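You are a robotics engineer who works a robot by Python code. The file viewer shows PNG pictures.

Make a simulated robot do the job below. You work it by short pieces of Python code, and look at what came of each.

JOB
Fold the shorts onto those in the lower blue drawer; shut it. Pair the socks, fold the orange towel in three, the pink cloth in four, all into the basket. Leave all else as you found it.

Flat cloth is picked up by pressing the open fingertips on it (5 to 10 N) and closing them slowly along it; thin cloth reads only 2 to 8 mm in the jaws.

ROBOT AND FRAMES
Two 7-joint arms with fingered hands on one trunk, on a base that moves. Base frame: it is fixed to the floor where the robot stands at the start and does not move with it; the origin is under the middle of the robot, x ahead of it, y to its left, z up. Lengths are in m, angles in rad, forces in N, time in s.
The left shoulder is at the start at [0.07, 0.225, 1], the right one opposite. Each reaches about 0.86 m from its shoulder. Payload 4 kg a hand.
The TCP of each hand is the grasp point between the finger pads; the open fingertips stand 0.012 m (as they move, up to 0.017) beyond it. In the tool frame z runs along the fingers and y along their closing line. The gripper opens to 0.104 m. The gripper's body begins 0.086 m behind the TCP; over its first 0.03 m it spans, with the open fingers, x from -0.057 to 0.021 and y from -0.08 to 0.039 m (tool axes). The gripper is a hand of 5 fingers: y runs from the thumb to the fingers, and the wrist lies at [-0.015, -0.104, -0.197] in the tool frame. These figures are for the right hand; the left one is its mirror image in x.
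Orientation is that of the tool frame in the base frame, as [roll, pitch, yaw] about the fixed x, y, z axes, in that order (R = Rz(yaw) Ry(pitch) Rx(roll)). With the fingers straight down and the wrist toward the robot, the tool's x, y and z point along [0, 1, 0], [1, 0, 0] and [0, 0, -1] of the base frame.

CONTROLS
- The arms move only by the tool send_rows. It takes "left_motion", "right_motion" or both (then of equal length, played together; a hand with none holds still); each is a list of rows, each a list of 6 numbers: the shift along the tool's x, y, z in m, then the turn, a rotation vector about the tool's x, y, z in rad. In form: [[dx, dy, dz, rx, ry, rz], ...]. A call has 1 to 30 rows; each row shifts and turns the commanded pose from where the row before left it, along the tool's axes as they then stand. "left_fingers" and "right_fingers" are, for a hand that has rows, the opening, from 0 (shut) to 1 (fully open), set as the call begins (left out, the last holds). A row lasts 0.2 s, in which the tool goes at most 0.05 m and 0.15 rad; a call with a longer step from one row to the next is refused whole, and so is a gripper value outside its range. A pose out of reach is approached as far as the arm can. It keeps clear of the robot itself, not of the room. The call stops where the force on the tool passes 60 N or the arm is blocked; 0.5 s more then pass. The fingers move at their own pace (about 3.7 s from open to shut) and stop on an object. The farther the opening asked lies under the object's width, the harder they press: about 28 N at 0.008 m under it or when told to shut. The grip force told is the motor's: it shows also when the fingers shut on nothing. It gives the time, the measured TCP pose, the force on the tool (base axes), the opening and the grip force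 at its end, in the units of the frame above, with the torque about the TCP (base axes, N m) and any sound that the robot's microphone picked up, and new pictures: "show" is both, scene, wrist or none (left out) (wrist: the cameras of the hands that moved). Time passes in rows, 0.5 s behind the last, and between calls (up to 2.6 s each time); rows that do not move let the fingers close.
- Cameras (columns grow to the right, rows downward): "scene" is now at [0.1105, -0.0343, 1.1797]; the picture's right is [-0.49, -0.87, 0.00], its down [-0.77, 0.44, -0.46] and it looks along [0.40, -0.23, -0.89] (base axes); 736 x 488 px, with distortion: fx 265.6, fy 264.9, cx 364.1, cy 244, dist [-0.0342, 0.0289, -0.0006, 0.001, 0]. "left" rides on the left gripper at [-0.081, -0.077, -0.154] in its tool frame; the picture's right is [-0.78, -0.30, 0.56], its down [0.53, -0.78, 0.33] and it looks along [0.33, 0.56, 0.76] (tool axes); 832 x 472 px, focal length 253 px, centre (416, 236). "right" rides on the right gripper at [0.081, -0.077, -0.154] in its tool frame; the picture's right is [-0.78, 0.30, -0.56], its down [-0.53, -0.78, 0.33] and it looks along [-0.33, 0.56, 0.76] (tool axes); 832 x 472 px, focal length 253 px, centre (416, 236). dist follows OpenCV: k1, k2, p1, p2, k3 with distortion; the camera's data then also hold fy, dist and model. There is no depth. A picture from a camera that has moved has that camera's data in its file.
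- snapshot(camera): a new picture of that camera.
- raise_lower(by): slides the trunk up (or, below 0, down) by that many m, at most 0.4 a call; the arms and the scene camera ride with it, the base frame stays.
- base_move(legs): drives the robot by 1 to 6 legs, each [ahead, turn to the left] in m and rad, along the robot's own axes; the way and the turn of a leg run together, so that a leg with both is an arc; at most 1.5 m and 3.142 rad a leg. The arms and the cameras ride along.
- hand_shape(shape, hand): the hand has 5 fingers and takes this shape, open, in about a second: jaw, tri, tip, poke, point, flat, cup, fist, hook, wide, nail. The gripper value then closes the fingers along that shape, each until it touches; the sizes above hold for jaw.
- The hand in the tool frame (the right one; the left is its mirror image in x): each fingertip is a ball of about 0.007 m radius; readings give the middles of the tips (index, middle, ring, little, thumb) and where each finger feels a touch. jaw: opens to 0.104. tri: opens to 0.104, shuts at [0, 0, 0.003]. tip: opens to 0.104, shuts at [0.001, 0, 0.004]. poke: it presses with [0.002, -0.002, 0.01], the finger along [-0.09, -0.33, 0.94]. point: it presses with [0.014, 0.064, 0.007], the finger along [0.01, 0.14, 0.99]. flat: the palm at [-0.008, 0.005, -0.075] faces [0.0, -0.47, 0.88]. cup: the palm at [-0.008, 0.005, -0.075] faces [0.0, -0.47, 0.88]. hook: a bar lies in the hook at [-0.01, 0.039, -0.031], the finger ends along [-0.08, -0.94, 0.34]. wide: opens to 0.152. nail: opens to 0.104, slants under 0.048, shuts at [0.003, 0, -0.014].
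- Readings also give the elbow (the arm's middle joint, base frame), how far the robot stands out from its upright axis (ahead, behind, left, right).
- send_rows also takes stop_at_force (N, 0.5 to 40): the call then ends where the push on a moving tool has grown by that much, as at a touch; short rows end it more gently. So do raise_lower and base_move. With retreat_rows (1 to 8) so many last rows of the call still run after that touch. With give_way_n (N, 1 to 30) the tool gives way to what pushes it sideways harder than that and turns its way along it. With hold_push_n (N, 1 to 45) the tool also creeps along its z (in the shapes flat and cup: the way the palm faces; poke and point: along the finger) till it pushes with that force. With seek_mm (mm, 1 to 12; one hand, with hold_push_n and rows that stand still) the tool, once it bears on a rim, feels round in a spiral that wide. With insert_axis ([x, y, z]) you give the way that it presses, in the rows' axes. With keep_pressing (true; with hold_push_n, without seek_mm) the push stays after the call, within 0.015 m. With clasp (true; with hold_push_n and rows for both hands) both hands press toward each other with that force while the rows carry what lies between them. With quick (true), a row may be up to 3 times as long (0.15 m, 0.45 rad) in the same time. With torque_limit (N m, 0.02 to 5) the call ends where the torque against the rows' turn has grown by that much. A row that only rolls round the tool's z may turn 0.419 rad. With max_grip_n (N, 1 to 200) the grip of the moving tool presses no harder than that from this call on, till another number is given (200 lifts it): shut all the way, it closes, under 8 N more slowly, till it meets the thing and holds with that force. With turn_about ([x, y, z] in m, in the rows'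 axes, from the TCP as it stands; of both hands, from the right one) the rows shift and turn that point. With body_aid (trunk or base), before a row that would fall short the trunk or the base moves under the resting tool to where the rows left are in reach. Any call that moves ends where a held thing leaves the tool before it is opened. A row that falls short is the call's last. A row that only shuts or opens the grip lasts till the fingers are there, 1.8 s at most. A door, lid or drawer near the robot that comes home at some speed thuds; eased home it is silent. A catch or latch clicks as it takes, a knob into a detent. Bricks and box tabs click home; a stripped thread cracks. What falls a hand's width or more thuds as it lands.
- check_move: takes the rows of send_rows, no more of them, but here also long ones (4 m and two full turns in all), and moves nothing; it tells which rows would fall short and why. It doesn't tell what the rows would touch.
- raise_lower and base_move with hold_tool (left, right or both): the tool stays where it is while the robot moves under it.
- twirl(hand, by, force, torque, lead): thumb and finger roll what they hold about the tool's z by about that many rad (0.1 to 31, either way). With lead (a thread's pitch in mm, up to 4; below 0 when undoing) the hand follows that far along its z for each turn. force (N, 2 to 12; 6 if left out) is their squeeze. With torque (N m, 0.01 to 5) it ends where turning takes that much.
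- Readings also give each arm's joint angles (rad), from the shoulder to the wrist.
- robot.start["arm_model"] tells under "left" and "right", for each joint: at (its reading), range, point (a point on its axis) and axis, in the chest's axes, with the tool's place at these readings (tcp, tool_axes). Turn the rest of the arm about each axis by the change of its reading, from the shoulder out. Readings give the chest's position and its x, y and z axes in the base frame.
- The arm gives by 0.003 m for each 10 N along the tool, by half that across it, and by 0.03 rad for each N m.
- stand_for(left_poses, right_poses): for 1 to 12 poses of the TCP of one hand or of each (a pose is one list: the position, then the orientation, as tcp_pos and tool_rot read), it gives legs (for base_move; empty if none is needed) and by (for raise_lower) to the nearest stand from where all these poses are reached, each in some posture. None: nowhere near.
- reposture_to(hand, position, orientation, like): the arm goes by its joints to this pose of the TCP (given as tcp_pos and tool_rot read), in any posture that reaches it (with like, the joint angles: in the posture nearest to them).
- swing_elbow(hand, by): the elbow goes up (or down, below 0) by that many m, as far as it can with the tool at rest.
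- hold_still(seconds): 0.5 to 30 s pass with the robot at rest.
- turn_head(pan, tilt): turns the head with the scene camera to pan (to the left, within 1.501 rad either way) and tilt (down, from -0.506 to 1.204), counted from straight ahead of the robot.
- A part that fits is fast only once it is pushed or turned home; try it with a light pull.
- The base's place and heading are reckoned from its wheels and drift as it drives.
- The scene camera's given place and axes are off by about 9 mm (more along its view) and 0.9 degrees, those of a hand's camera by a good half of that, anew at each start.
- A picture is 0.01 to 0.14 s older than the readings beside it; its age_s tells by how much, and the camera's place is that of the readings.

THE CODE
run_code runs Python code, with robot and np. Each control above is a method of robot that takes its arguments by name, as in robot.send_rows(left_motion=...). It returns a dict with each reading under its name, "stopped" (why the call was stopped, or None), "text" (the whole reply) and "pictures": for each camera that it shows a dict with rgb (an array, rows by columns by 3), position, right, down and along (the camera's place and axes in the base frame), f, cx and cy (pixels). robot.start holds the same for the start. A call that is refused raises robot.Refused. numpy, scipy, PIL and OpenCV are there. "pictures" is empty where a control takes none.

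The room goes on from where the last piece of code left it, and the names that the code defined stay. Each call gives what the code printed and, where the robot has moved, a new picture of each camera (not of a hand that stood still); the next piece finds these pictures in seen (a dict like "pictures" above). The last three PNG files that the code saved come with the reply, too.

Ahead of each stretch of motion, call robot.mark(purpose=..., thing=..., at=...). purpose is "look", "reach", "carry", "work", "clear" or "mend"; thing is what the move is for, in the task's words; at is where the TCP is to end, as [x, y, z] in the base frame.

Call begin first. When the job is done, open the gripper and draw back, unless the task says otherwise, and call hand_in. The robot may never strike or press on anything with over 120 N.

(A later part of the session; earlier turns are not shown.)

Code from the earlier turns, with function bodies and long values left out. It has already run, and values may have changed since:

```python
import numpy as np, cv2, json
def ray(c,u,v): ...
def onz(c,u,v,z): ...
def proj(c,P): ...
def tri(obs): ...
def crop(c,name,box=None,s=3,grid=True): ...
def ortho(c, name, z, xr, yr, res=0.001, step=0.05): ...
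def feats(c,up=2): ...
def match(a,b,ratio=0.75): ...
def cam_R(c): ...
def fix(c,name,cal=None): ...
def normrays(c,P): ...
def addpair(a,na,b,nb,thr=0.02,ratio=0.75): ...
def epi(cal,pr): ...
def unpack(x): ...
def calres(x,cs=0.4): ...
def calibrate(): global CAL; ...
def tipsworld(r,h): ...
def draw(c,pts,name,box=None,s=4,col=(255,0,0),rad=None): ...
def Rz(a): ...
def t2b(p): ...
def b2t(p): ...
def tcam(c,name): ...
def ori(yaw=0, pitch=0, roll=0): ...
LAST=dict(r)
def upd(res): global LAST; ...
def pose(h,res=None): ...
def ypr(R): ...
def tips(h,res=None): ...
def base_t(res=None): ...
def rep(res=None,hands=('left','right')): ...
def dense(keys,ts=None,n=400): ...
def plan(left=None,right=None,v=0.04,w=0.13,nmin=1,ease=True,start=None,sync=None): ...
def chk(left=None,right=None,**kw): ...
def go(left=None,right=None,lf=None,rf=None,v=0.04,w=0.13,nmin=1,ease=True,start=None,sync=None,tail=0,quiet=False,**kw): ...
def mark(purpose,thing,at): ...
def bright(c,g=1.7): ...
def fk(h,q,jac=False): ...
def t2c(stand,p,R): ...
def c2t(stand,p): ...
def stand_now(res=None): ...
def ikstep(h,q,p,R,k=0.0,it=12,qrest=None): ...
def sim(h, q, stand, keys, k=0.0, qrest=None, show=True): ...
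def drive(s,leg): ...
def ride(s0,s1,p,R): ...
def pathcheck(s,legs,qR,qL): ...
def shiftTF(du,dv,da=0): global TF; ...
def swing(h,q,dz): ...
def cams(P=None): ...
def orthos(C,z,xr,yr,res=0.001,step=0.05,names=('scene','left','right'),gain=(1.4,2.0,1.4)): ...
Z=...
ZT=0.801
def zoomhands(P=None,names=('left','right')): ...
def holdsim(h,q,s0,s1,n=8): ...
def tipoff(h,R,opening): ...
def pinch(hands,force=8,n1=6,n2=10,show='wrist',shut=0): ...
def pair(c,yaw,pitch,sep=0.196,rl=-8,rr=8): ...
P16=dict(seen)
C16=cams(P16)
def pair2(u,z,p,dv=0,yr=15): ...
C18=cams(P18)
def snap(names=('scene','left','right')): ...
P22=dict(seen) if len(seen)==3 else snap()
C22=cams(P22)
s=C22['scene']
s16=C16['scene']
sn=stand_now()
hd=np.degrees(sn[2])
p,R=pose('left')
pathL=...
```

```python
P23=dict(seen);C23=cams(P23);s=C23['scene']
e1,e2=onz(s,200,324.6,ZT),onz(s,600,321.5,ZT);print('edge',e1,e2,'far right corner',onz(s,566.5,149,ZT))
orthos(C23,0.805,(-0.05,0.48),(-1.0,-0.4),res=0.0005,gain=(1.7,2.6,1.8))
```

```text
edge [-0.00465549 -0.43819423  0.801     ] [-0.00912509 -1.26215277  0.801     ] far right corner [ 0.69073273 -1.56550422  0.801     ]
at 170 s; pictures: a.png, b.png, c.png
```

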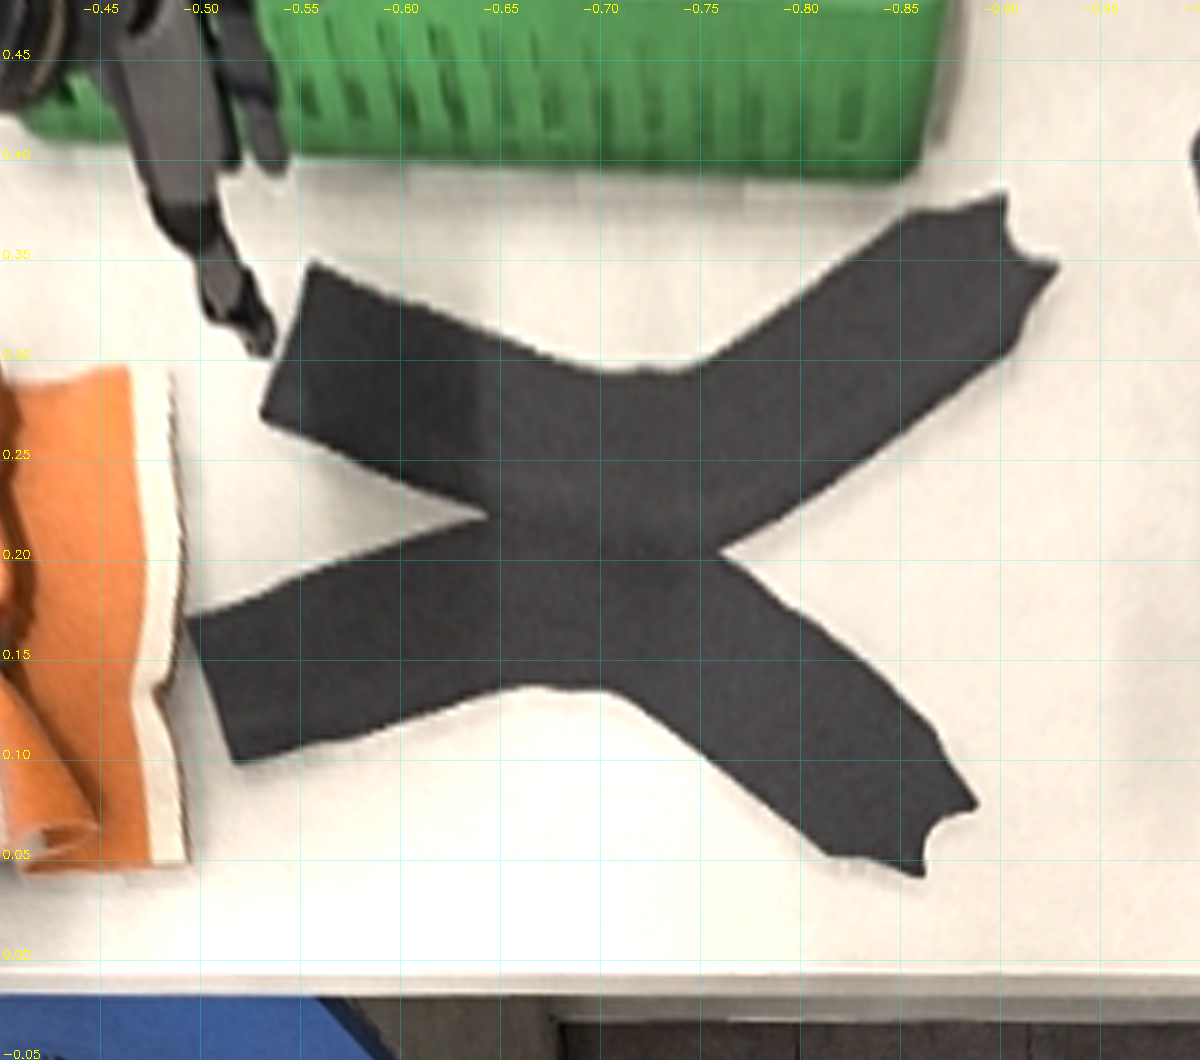

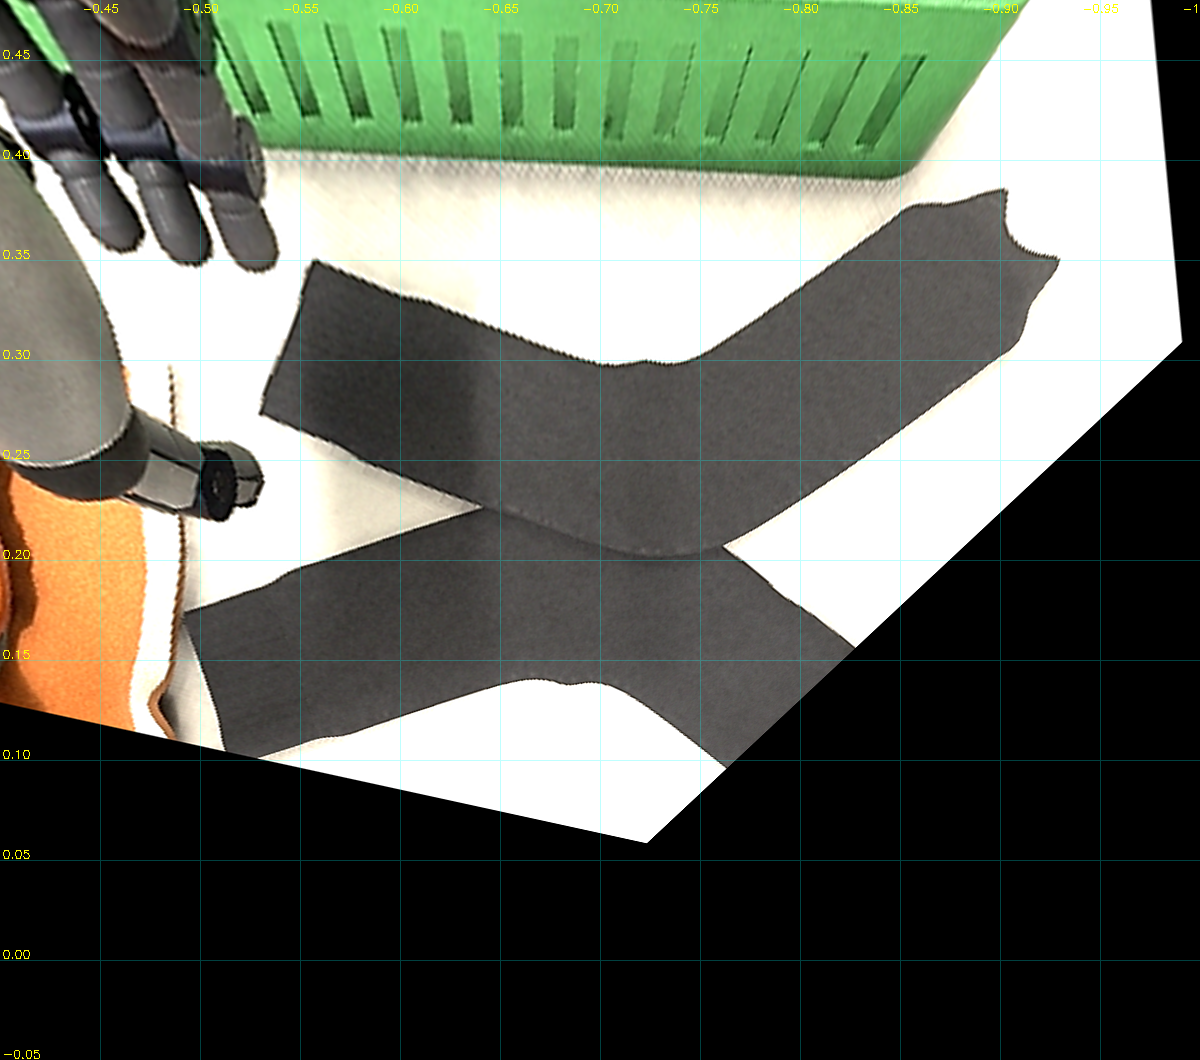

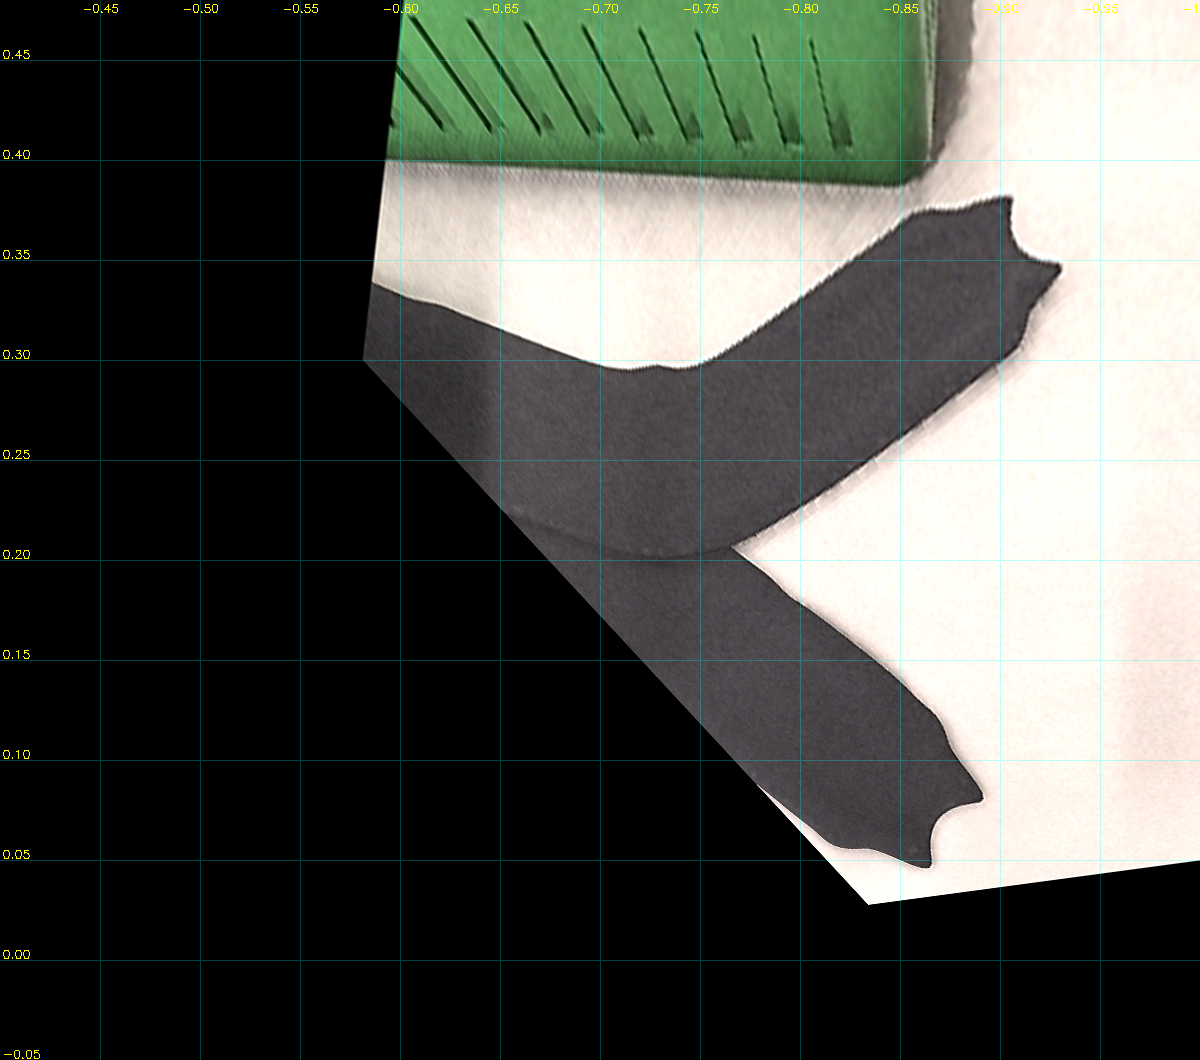

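```python
gL=(np.array([0.307,-0.583,0.822]),ori(7,1.5,0));gR=(np.array([0.345,-0.886,0.822]),ori(7,1.5,0))
pathL=[(gL[0]+[-0.015,0,0.04],ori(5,3,0)),gL];pathR=[(gR[0]+[-0.025,-0.01,0.04],ori(5,3,0)),gR]
mark('reach','far sock, cuff and toe',gL[0])
def pinch(hands,force=8,n1=6,n2=10,show='wrist',shut=0,grip=None):
    m={h+'_motion':Z*n1 for h in hands}
    upd(robot.send_rows(**m,hold_push_n=force));rep(hands=hands)
    for h in hands: print(h,np.round(tips(h),4).tolist())
    m={h+'_motion':Z*n2 for h in hands};m.update({h+'_fingers':shut for h in hands})
    if grip: m['max_grip_n']=grip
    upd(robot.send_rows(**m,hold_push_n=force,show=show));rep(hands=hands)
    zoomhands(names=hands)
if chk(left=pathL,right=pathR):
    go(left=pathL,right=pathR,lf=0.38,rf=0.38,v=0.035)
    mark('work','far sock, pinch',gL[0])
    pinch(['left','right'],7,n1=5,n2=7,grip=12)
```

```text
8 rows; every row is in reach
t 172.8 stopped None base [-0.386 -0.756 -0.036] chest z 1.1326 out [0.79, 0.27, 0.44, 0.4]
  left [ 0.307  -0.5832  0.8216] ypr [6.9 1.4 0.2] F [ 1.3 -1.4  1.3] w 0.04 g 0.0 elb [-0.05 -0.4   0.96] q [0.92, 0.47, -0.86, 1.4, 0.45, -1.31, 0.8]
  right [ 0.3444 -0.8862  0.8227] ypr [ 6.8  1.6 -0. ] F [-0.3 -2.4  0.4] w 0.0393 g 0.2 elb [-0.02 -1.09  1.04] q [1.26, 0.35, -1.37, 1.07, 0.87, -0.95, 0.69]
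    left joints allow a turn about the tool's z of : [1.745, -1.571]
    right joints allow a turn about the tool's z of : [1.222, -1.047]
    stops so far : 1
t 174.3 stopped None base [-0.386 -0.756 -0.036] chest z 1.1328 out [0.79, 0.27, 0.44, 0.39]
  left [ 0.3062 -0.5833  0.813 ] ypr [6.9 1.5 0.1] F [ 2.1 -2.1  3.7] w 0.04 g 0.1 elb [-0.05 -0.41  0.96] q [0.91, 0.47, -0.86, 1.38, 0.44, -1.29, 0.81]
  right [ 0.3451 -0.8862  0.8141] ypr [ 6.8  1.6 -0. ] F [-0.7 -1.7  9.2] w 0.039 g 0.0 elb [-0.02 -1.08  1.04] q [1.25, 0.34, -1.37, 1.04, 0.87, -0.93, 0.68]
    left_mean force : [0.91, -1.81, 0.96]
    right_mean force : [-0.84, -1.66, 3.62]
    left joints allow a turn about the tool's z of : [1.745, -1.571]
    right joints allow a turn about the tool's z of : [1.222, -0.873]
    stops so far : 1
left [[0.3339, -0.5855, 0.8101], [0.332, -0.5682, 0.8101], [0.331, -0.5529, 0.8137], [0.3292, -0.5378, 0.8263], [0.2794, -0.5865, 0.8094]]
right [[0.3701, -0.8767, 0.811], [0.3734, -0.894, 0.8112], [0.3754, -0.9107, 0.815], [0.3782, -0.9257, 0.8273], [0.3177, -0.8891, 0.8098]]
t 177.7 stopped None base [-0.386 -0.756 -0.036] chest z 1.1326 out [0.77, 0.27, 0.44, 0.39]
  left [ 0.3066 -0.5839  0.8138] ypr [ 6.9  1.6 -0. ] F [ 2.4 -4.1  6.9] w 0.0 g 11.9 elb [-0.05 -0.41  0.96] q [0.91, 0.47, -0.86, 1.38, 0.44, -1.29, 0.81]
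  right [ 0.3447 -0.8862  0.8134] ypr [6.8 1.8 0. ] F [-2.1 -0.7  6.9] w 0.0 g 11.8 elb [-0.02 -1.09  1.04] q [1.25, 0.34, -1.37, 1.04, 0.86, -0.93, 0.68]
    left_mean force : [1.06, -3.8, 7.49]
    right_mean force : [-1.8, -0.16, 5.9]
    left joints allow a turn about the tool's z of : [1.745, -1.571]
    right joints allow a turn about the tool's z of : [1.222, -0.873]
    stops so far : 1
at 178 s; pictures: scene, right, left, z.png
```

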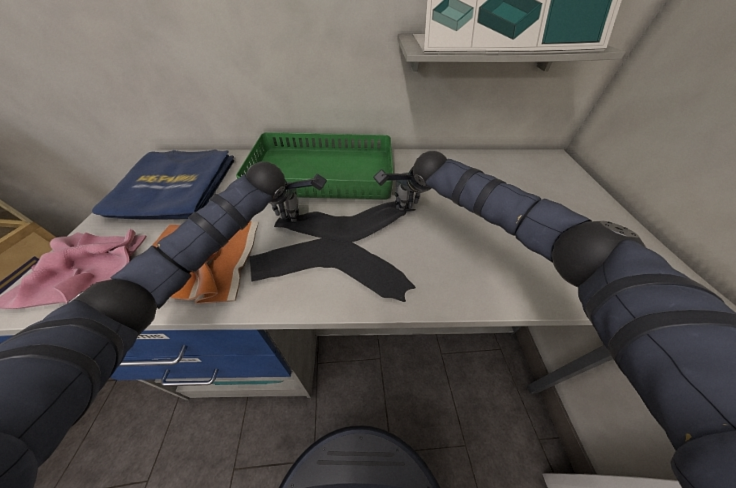

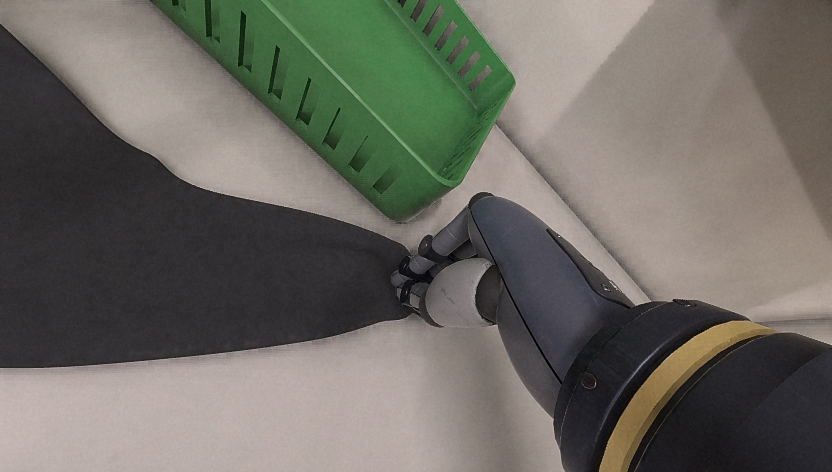

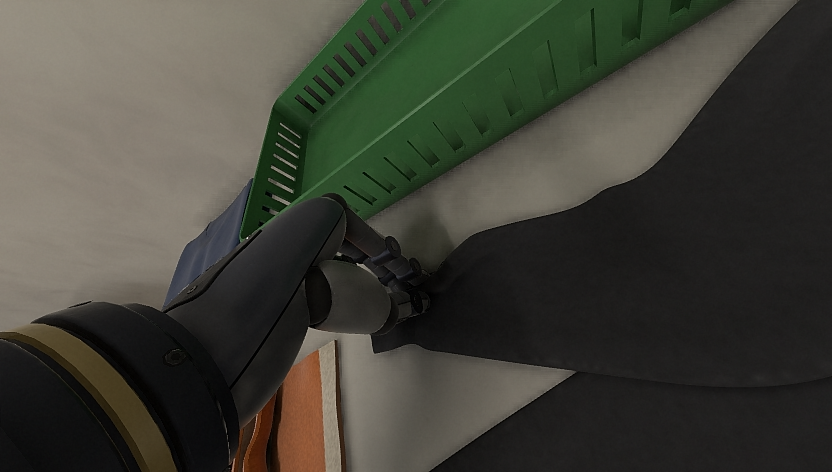

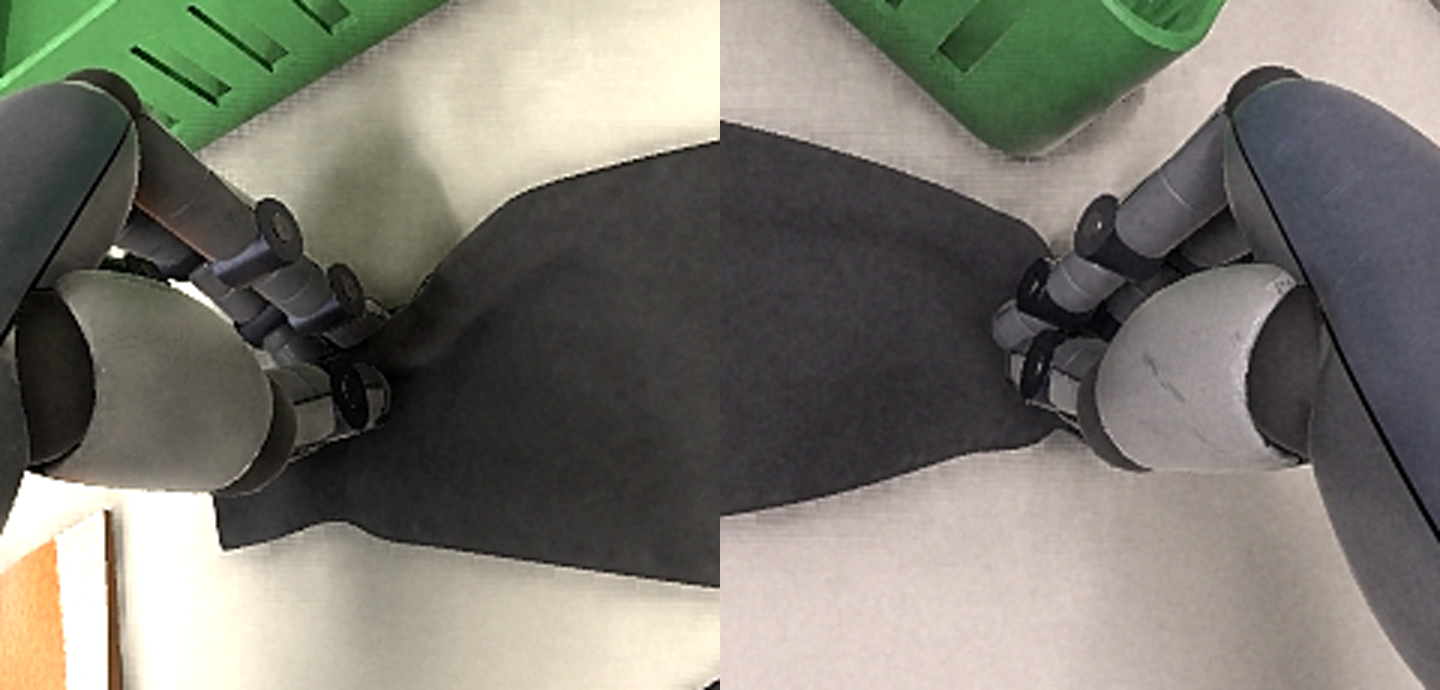

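```python
mark('work','far sock, flip onto near sock',[0.158,-0.545,0.82])
pathL=[([0.297,-0.579,0.865],ori(6,8,0)),([0.275,-0.562,0.925],ori(2,18,0)),([0.250,-0.546,0.935],ori(-2,24,0))]
pathR=[([0.328,-0.881,0.865],ori(6,8,0)),([0.290,-0.865,0.925],ori(2,18,0)),([0.245,-0.850,0.935],ori(-2,24,0))]
if chk(left=pathL,right=pathR,v=0.025):
    go(left=pathL,right=pathR,v=0.025,show='both')
    crop(bright(LAST['pictures']['scene'],1.8),'a.png',(220,150,460,320),s=5)
```

```text
9 rows; every row is in reach
t 180.0 stopped None base [-0.386 -0.756 -0.036] chest z 1.1325 out [0.66, 0.27, 0.54, 0.45]
  left [ 0.2505 -0.5454  0.9312] ypr [-1.7 23.6 -0.2] F [ 0.5 -1.6  0.1] w 0.0 g 12.2 elb [-0.12 -0.31  0.97] q [0.77, 0.82, -0.74, 1.98, 0.35, -1.19, 0.88]
  right [ 0.2454 -0.8502  0.9319] ypr [-2.  23.9  0.2] F [-1.8 -0.9 -1.1] w 0.0 g 2.9 elb [-0.05 -1.15  1.04] q [1.23, 0.55, -1.35, 1.87, 0.28, -1.38, 1.32]
    left joints allow a turn about the tool's z of : [3.84, -1.222]
    right joints allow a turn about the tool's z of : [1.92, -3.84]
    stops so far : 1
at 181 s; pictures: scene, right, left, a.png
```

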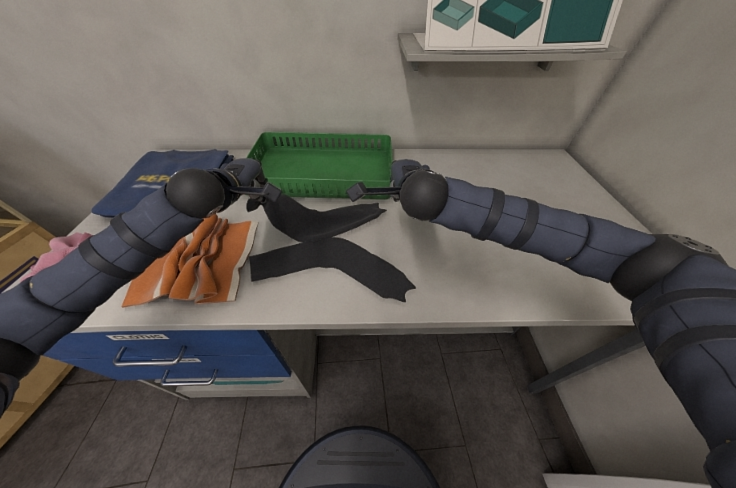

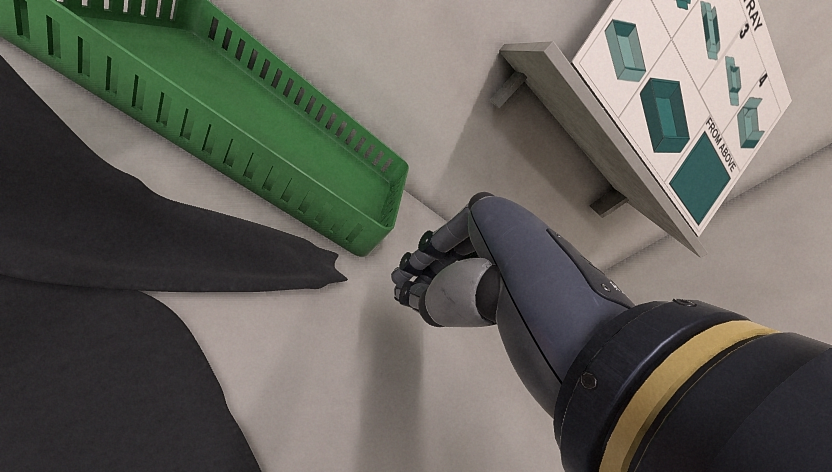

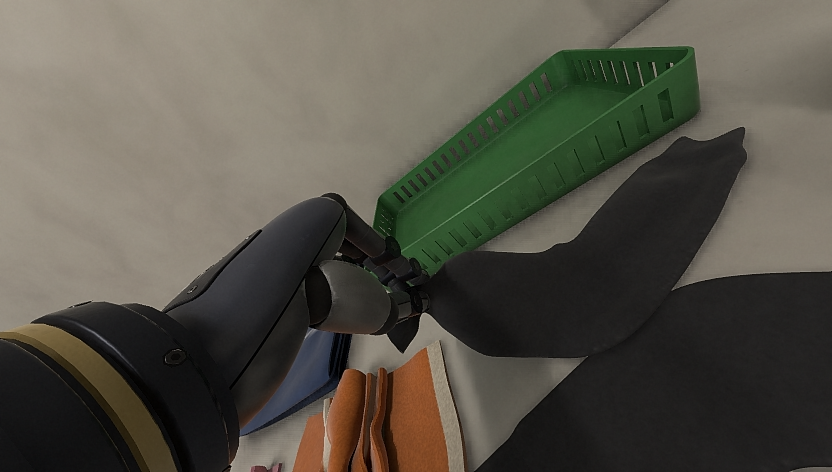

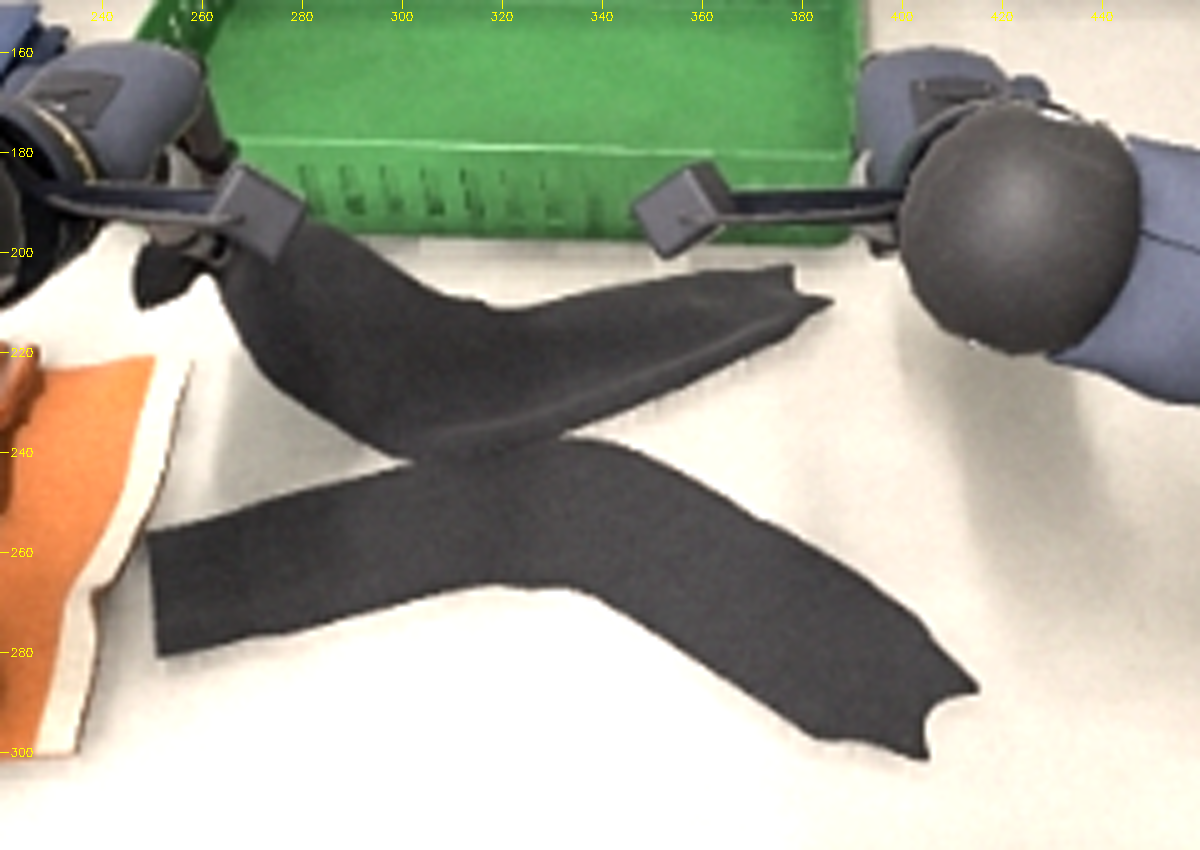

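```python
P24=dict(seen);C24=cams(P24)
orthos(C24,0.807,(-0.0,0.45),(-0.95,-0.45),res=0.0005,gain=(1.9,2.8,2.0))
print(tri([(C24['scene'],386,209.5),(C24['left'],746,150),(C24['right'],348,279)]),tri([(C24['scene'],378,202.5),(C24['left'],745,127),(C24['right'],340,252)]))
```

```text
(array([ 0.34395546, -0.84375418,  0.79302851]), [0.0063020057644466165, 0.013580777485644218, 0.007788221810512628]) (array([ 0.31376917, -0.81242885,  0.85063639]), [0.00358930896403383, 0.012074707989653134, 0.010285522630737783])
at 181 s; pictures: a.png, b.png, c.png
```

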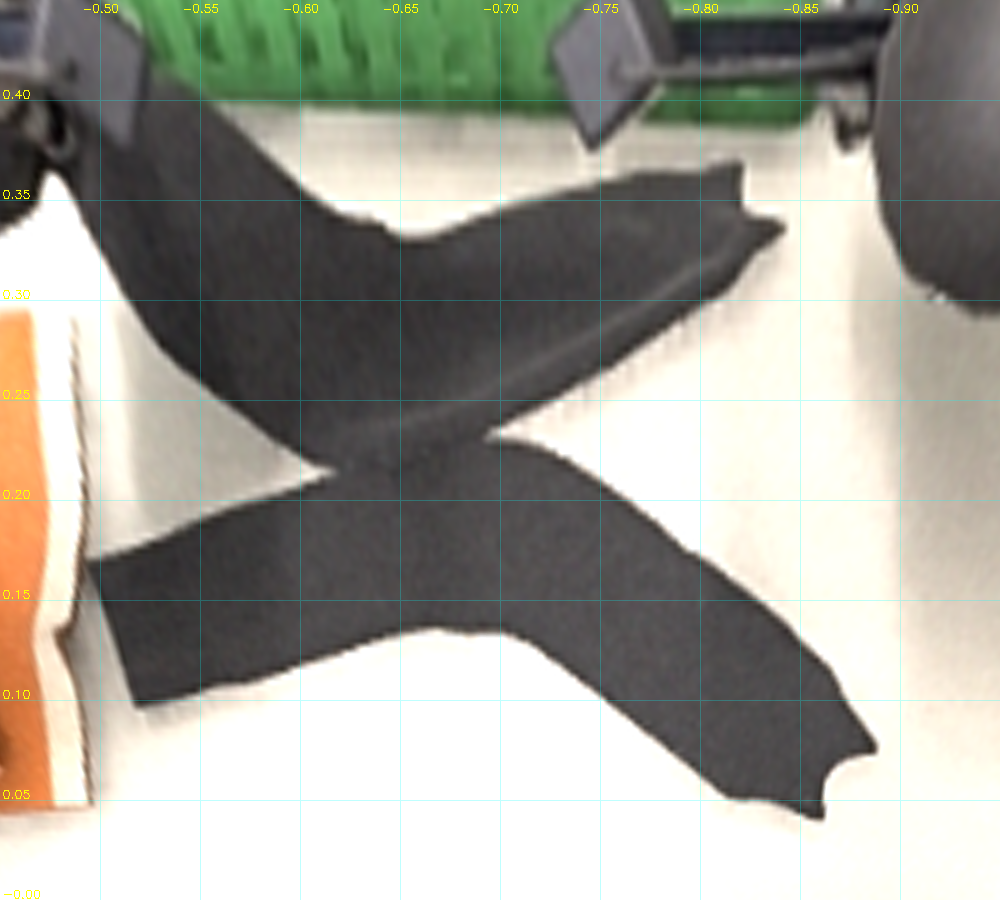

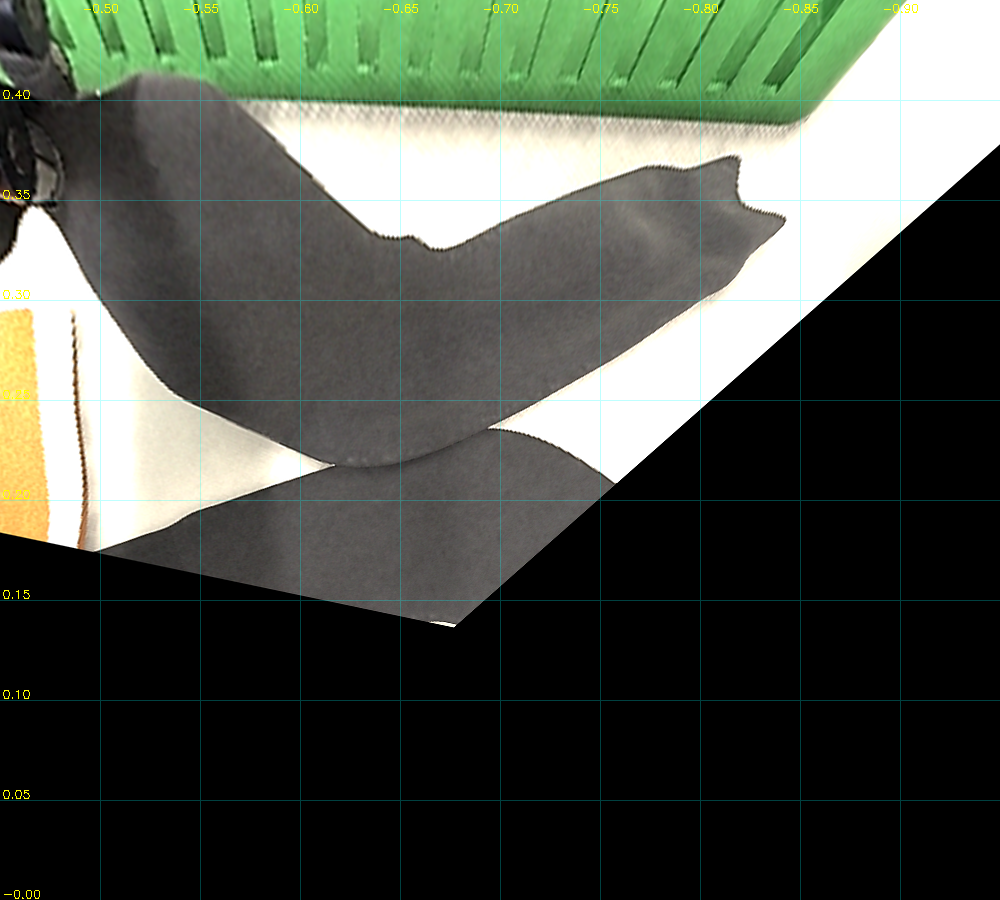

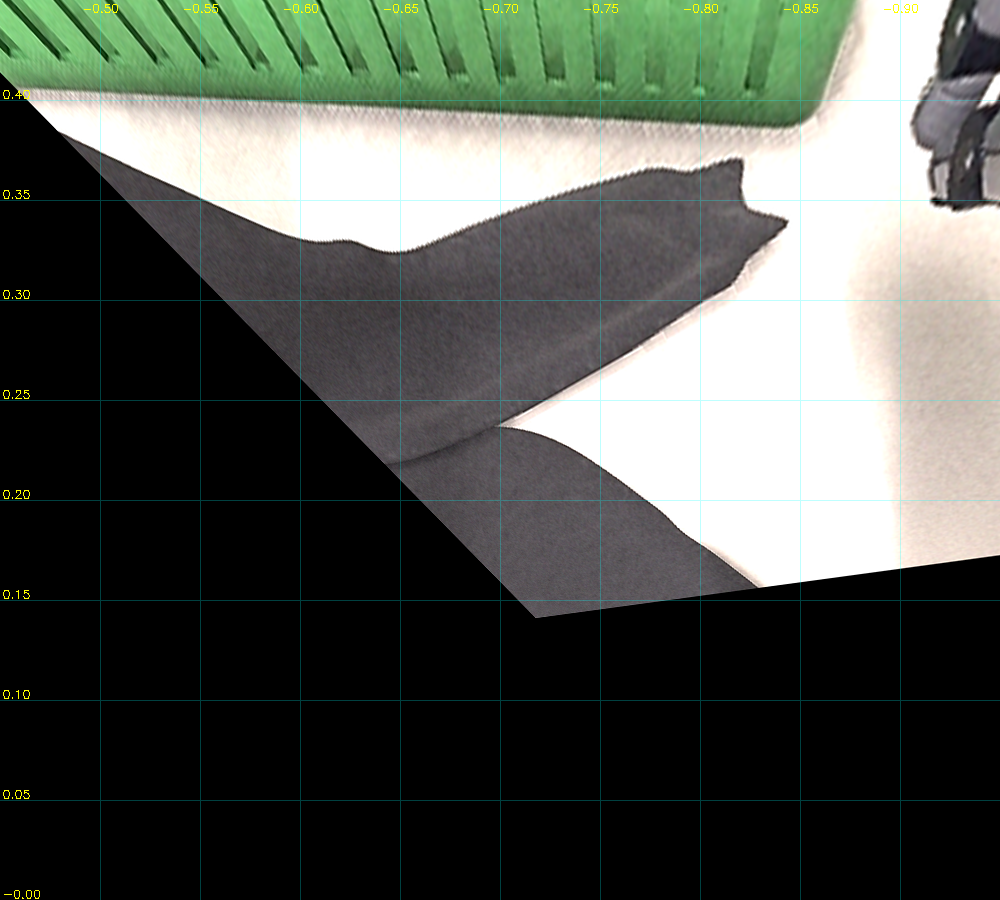

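```python
gR=(np.array([0.322,-0.768,0.822]),ori(4,1.5,0))
pathR=[(gR[0]+[-0.025,-0.015,0.045],ori(3,6,0)),gR]
mark('mend','far sock, toe',gR[0])
if chk(right=pathR):
    go(right=pathR,rf=0.5,v=0.03,tail=2)
    pinch(['right'],8,n1=6,n2=8,grip=200)
```

```text
6 rows; every row is in reach
t 183.4 stopped None base [-0.386 -0.756 -0.036] chest z 1.1322 out [0.77, 0.27, 0.54, 0.32]
  right [ 0.322  -0.7689  0.82  ] ypr [ 4.1  1.2 -0.4] F [-0.5 -1.5 -1.4] w 0.052 g 0.0 elb [-0.01 -1.01  1.03] q [1.24, 0.11, -1.35, 1.02, 0.69, -1.09, 0.9]
    left_mean force : [0.41, 0.75, -0.93]
    right_mean force : [-0.64, -1.69, -1.58]
    right joints allow a turn about the tool's z of : [0.873, -1.047]
    stops so far : 1
t 185.1 stopped None base [-0.386 -0.756 -0.036] chest z 1.1323 out [0.77, 0.27, 0.54, 0.31]
  right [ 0.3224 -0.7684  0.8136] ypr [ 4.1  1.1 -0.3] F [ 0.6 -1.4  9. ] w 0.0525 g 0.2 elb [-0.01 -1.01  1.03] q [1.23, 0.1, -1.35, 0.99, 0.68, -1.08, 0.89]
    left_mean force : [0.45, 0.59, -1.15]
    right_mean force : [0.17, -1.3, 5.57]
    right joints allow a turn about the tool's z of : [0.873, -1.047]
    stops so far : 1
right [[0.3545, -0.7603, 0.8103], [0.3571, -0.7765, 0.8112], [0.3574, -0.7933, 0.8137], [0.3609, -0.8088, 0.826], [0.2888, -0.7722, 0.8098]]
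t 189.3 stopped None base [-0.386 -0.756 -0.036] chest z 1.1322 out [0.74, 0.27, 0.54, 0.31]
  right [ 0.322  -0.7677  0.8137] ypr [ 4.3  1.5 -0.3] F [-1.9 -1.7  8.9] w 0.0 g 27.9 elb [-0.01 -1.01  1.02] q [1.23, 0.1, -1.35, 1.0, 0.67, -1.08, 0.9]
    left_mean force : [-0.51, -0.17, -1.03]
    right_mean force : [-1.76, -1.56, 7.14]
    right joints allow a turn about the tool's z of : [0.873, -1.047]
    stops so far : 1
at 189 s; pictures: scene, right, z.png
```

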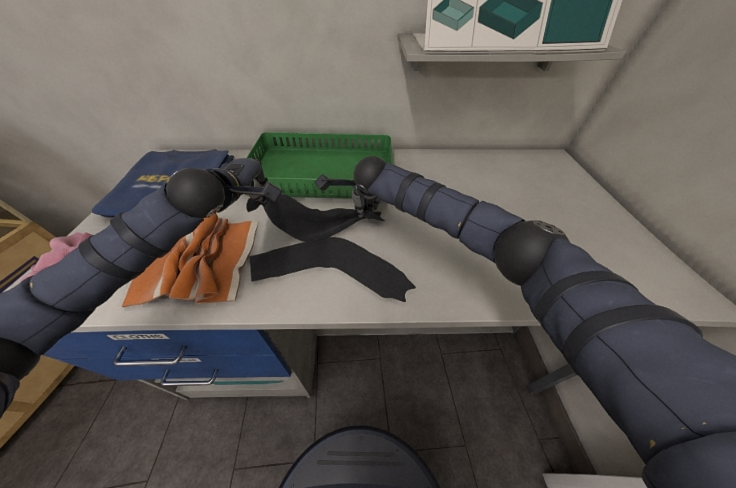

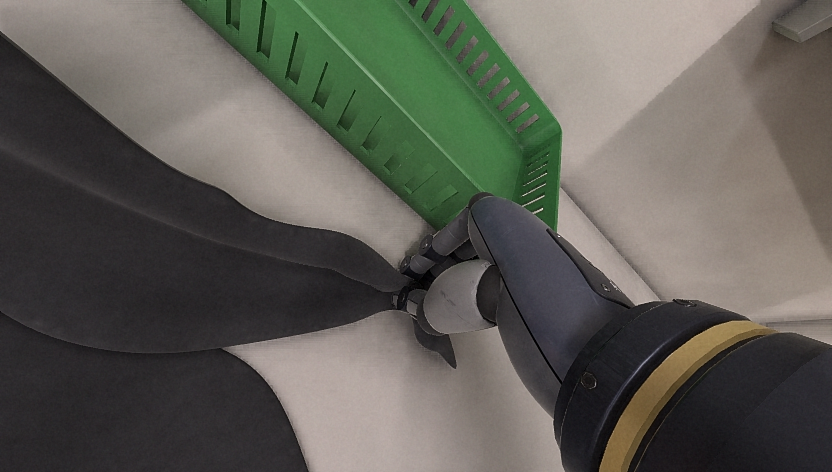

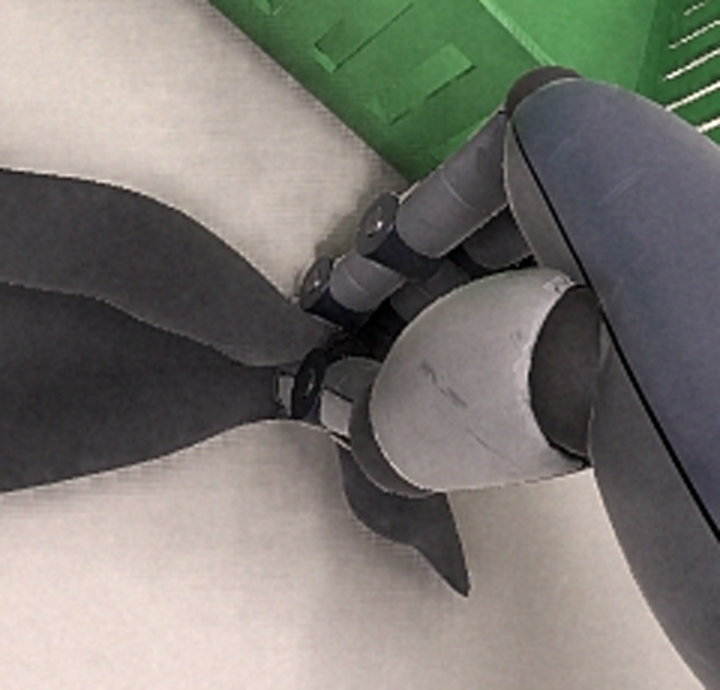

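```python
mark('work','far sock, flip onto near sock',[0.1,-0.812,0.82])
pathR=[([0.305,-0.778,0.87],ori(3,8,0)),([0.275,-0.798,0.925],ori(1,18,0)),([0.245,-0.811,0.937],ori(-2,24,0))]
if chk(right=pathR,v=0.025):
    go(right=pathR,v=0.025)
```

```text
8 rows; every row is in reach
t 191.4 stopped None base [-0.386 -0.756 -0.036] chest z 1.133 out [0.66, 0.27, 0.54, 0.41]
  right [ 0.2453 -0.8121  0.9319] ypr [-2.5 23.9  0.3] F [-0.4 -1.3 -0.1] w 0.0 g 28.2 elb [-0.03 -1.11  1.03] q [1.22, 0.43, -1.35, 1.82, 0.25, -1.44, 1.34]
    right joints allow a turn about the tool's z of : [0.873, -3.84]
    stops so far : 1
at 192 s; pictures: scene, right
```

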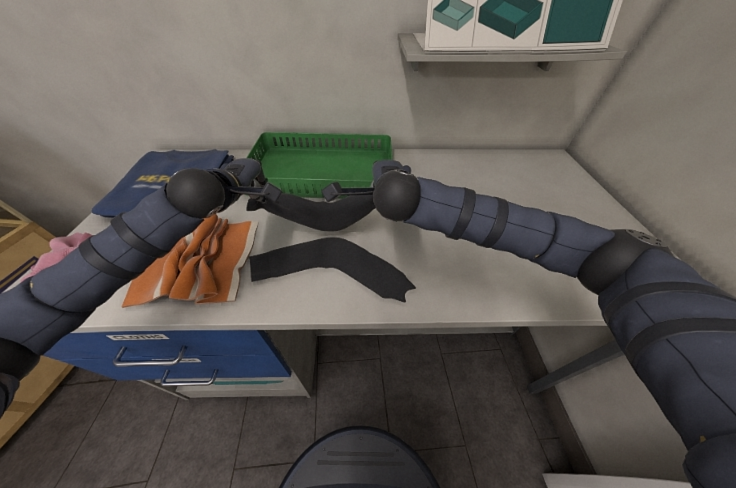

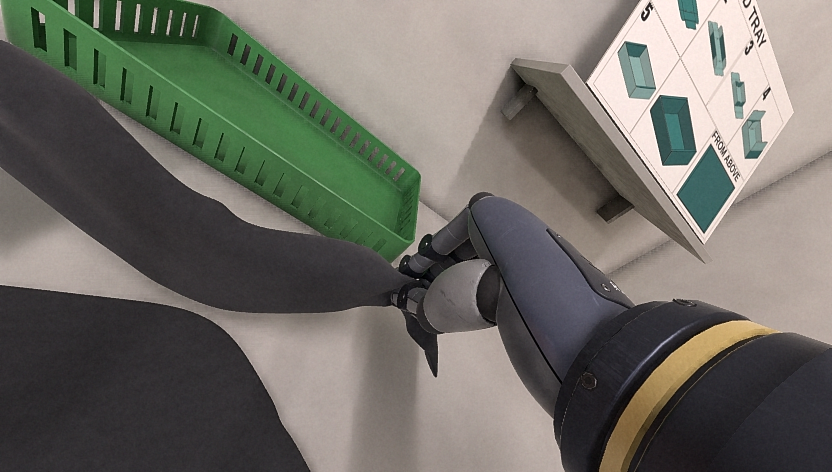

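```python
P25=snap();C25=cams(P25)
crop(bright(P25['scene'],2.2),'a.png',(220,150,460,320),s=5)
crop(bright(P25['left'],2.8),'b.png',(350,60,832,420),s=2.5)
crop(bright(P25['right'],1.9),'c.png',(0,20,480,400),s=2.5)
```

```text
at 192 s; pictures: a.png, b.png, c.png
```

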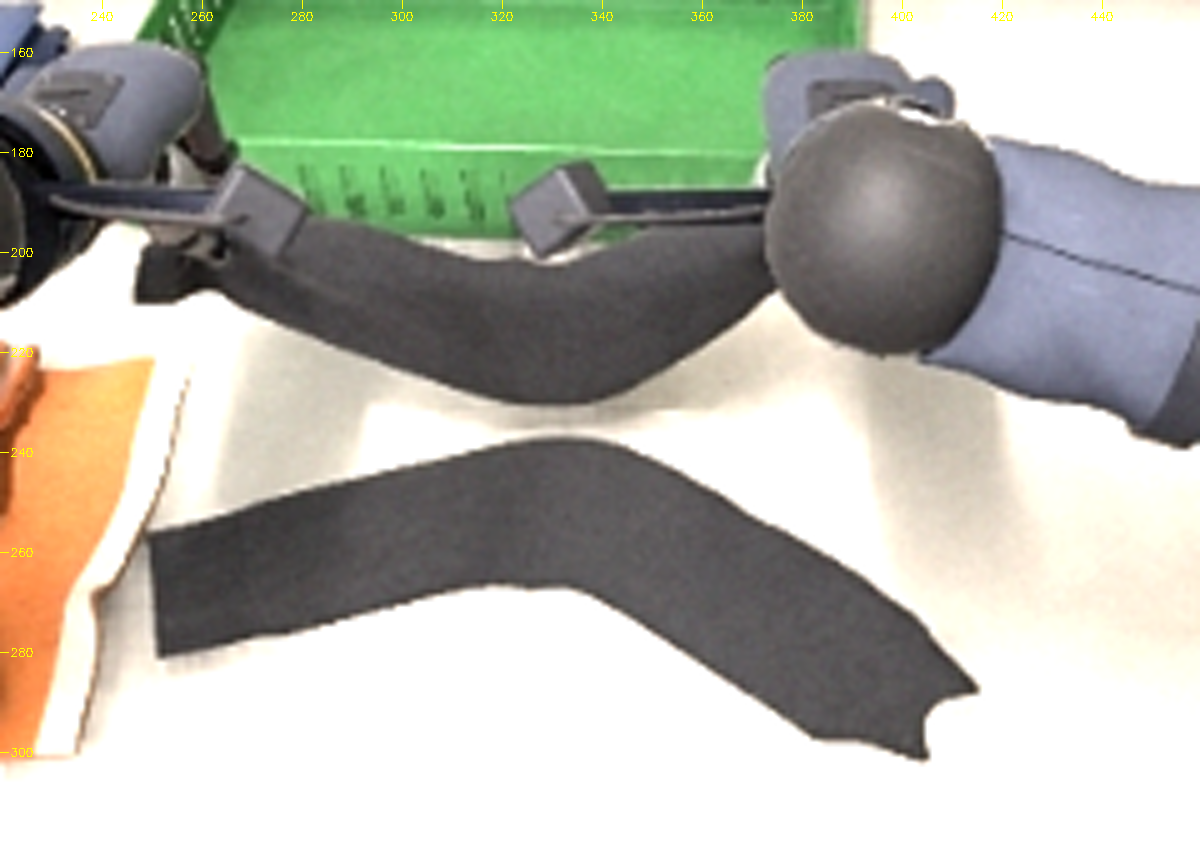

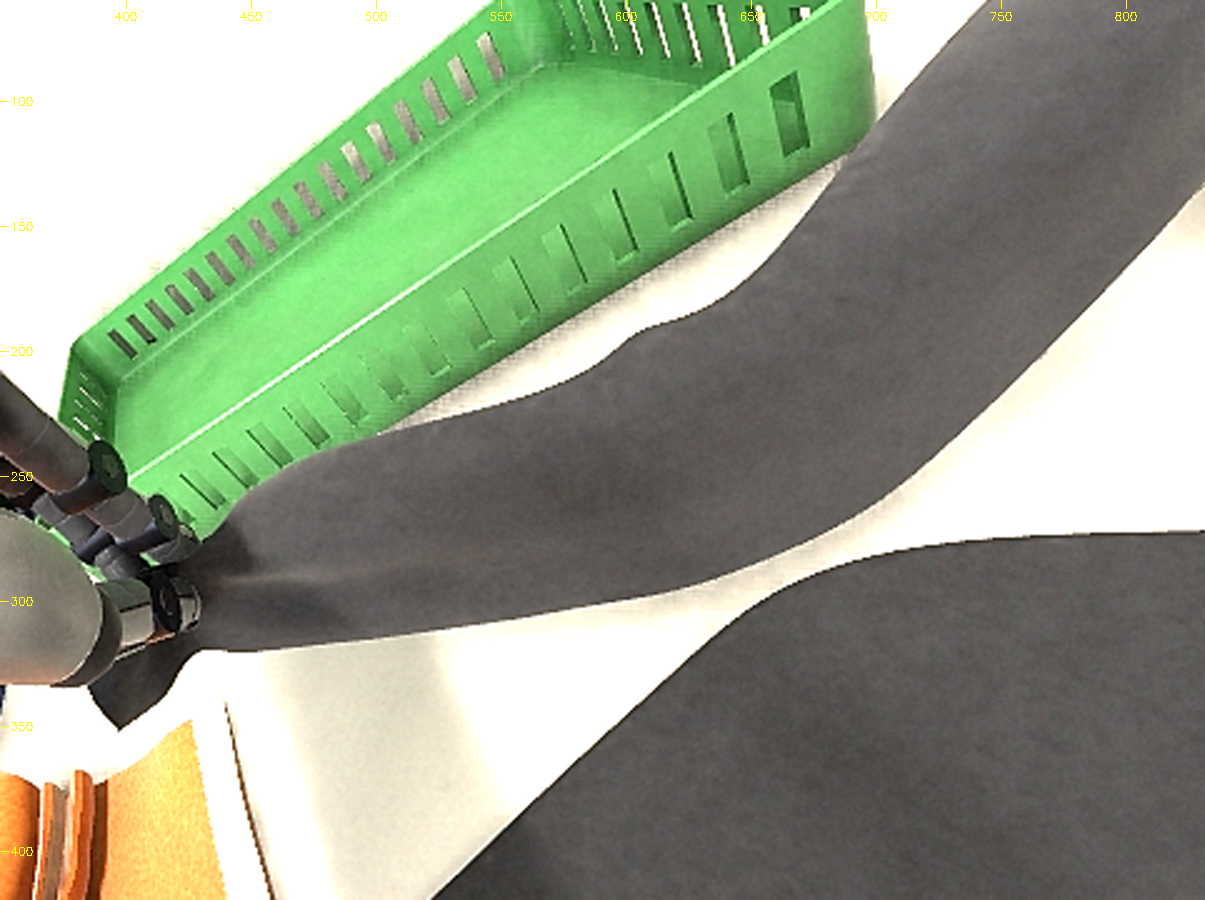

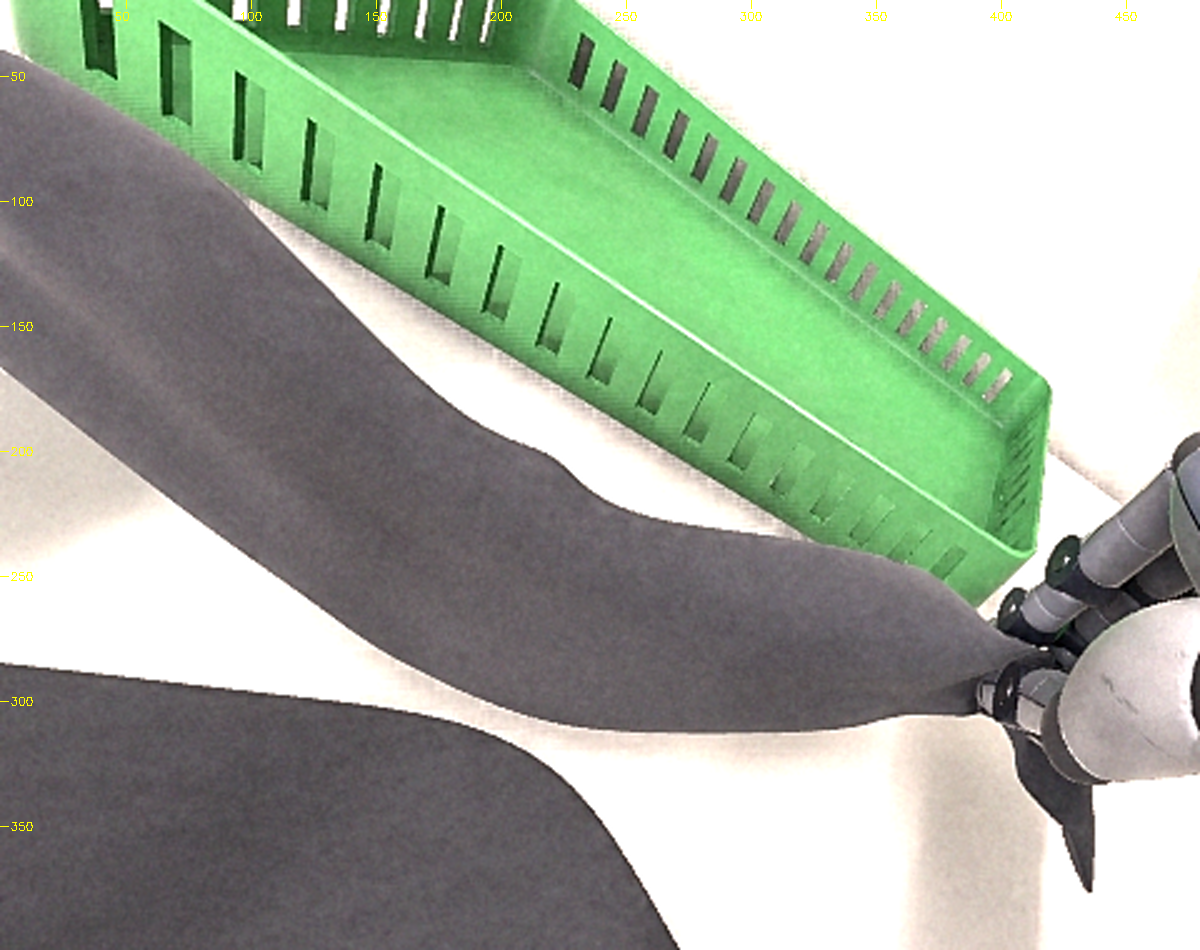

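```python
print('instep',tri([(C25['scene'],321,201),(C25['left'],607,190),(C25['right'],218,201)]))
print('heel',tri([(C25['scene'],331,230.5),(C25['left'],690,265),(C25['right'],200,301)]))
print('toe tip',tri([(C25['right'],435.5,376),(C25['left'],900,0)]) if False else '')
```

```text
instep (array([ 0.24210659, -0.68042697,  0.92060268]), [0.0044702141350054505, 0.0020997858492299445, 0.0032614839219578294])
heel (array([ 0.22406937, -0.69849017,  0.84501056]), [0.006061743475029836, 0.0035978030227041178, 0.0025901420479108018])
toe tip
at 192 s; pictures: none, as the robot has not moved
```

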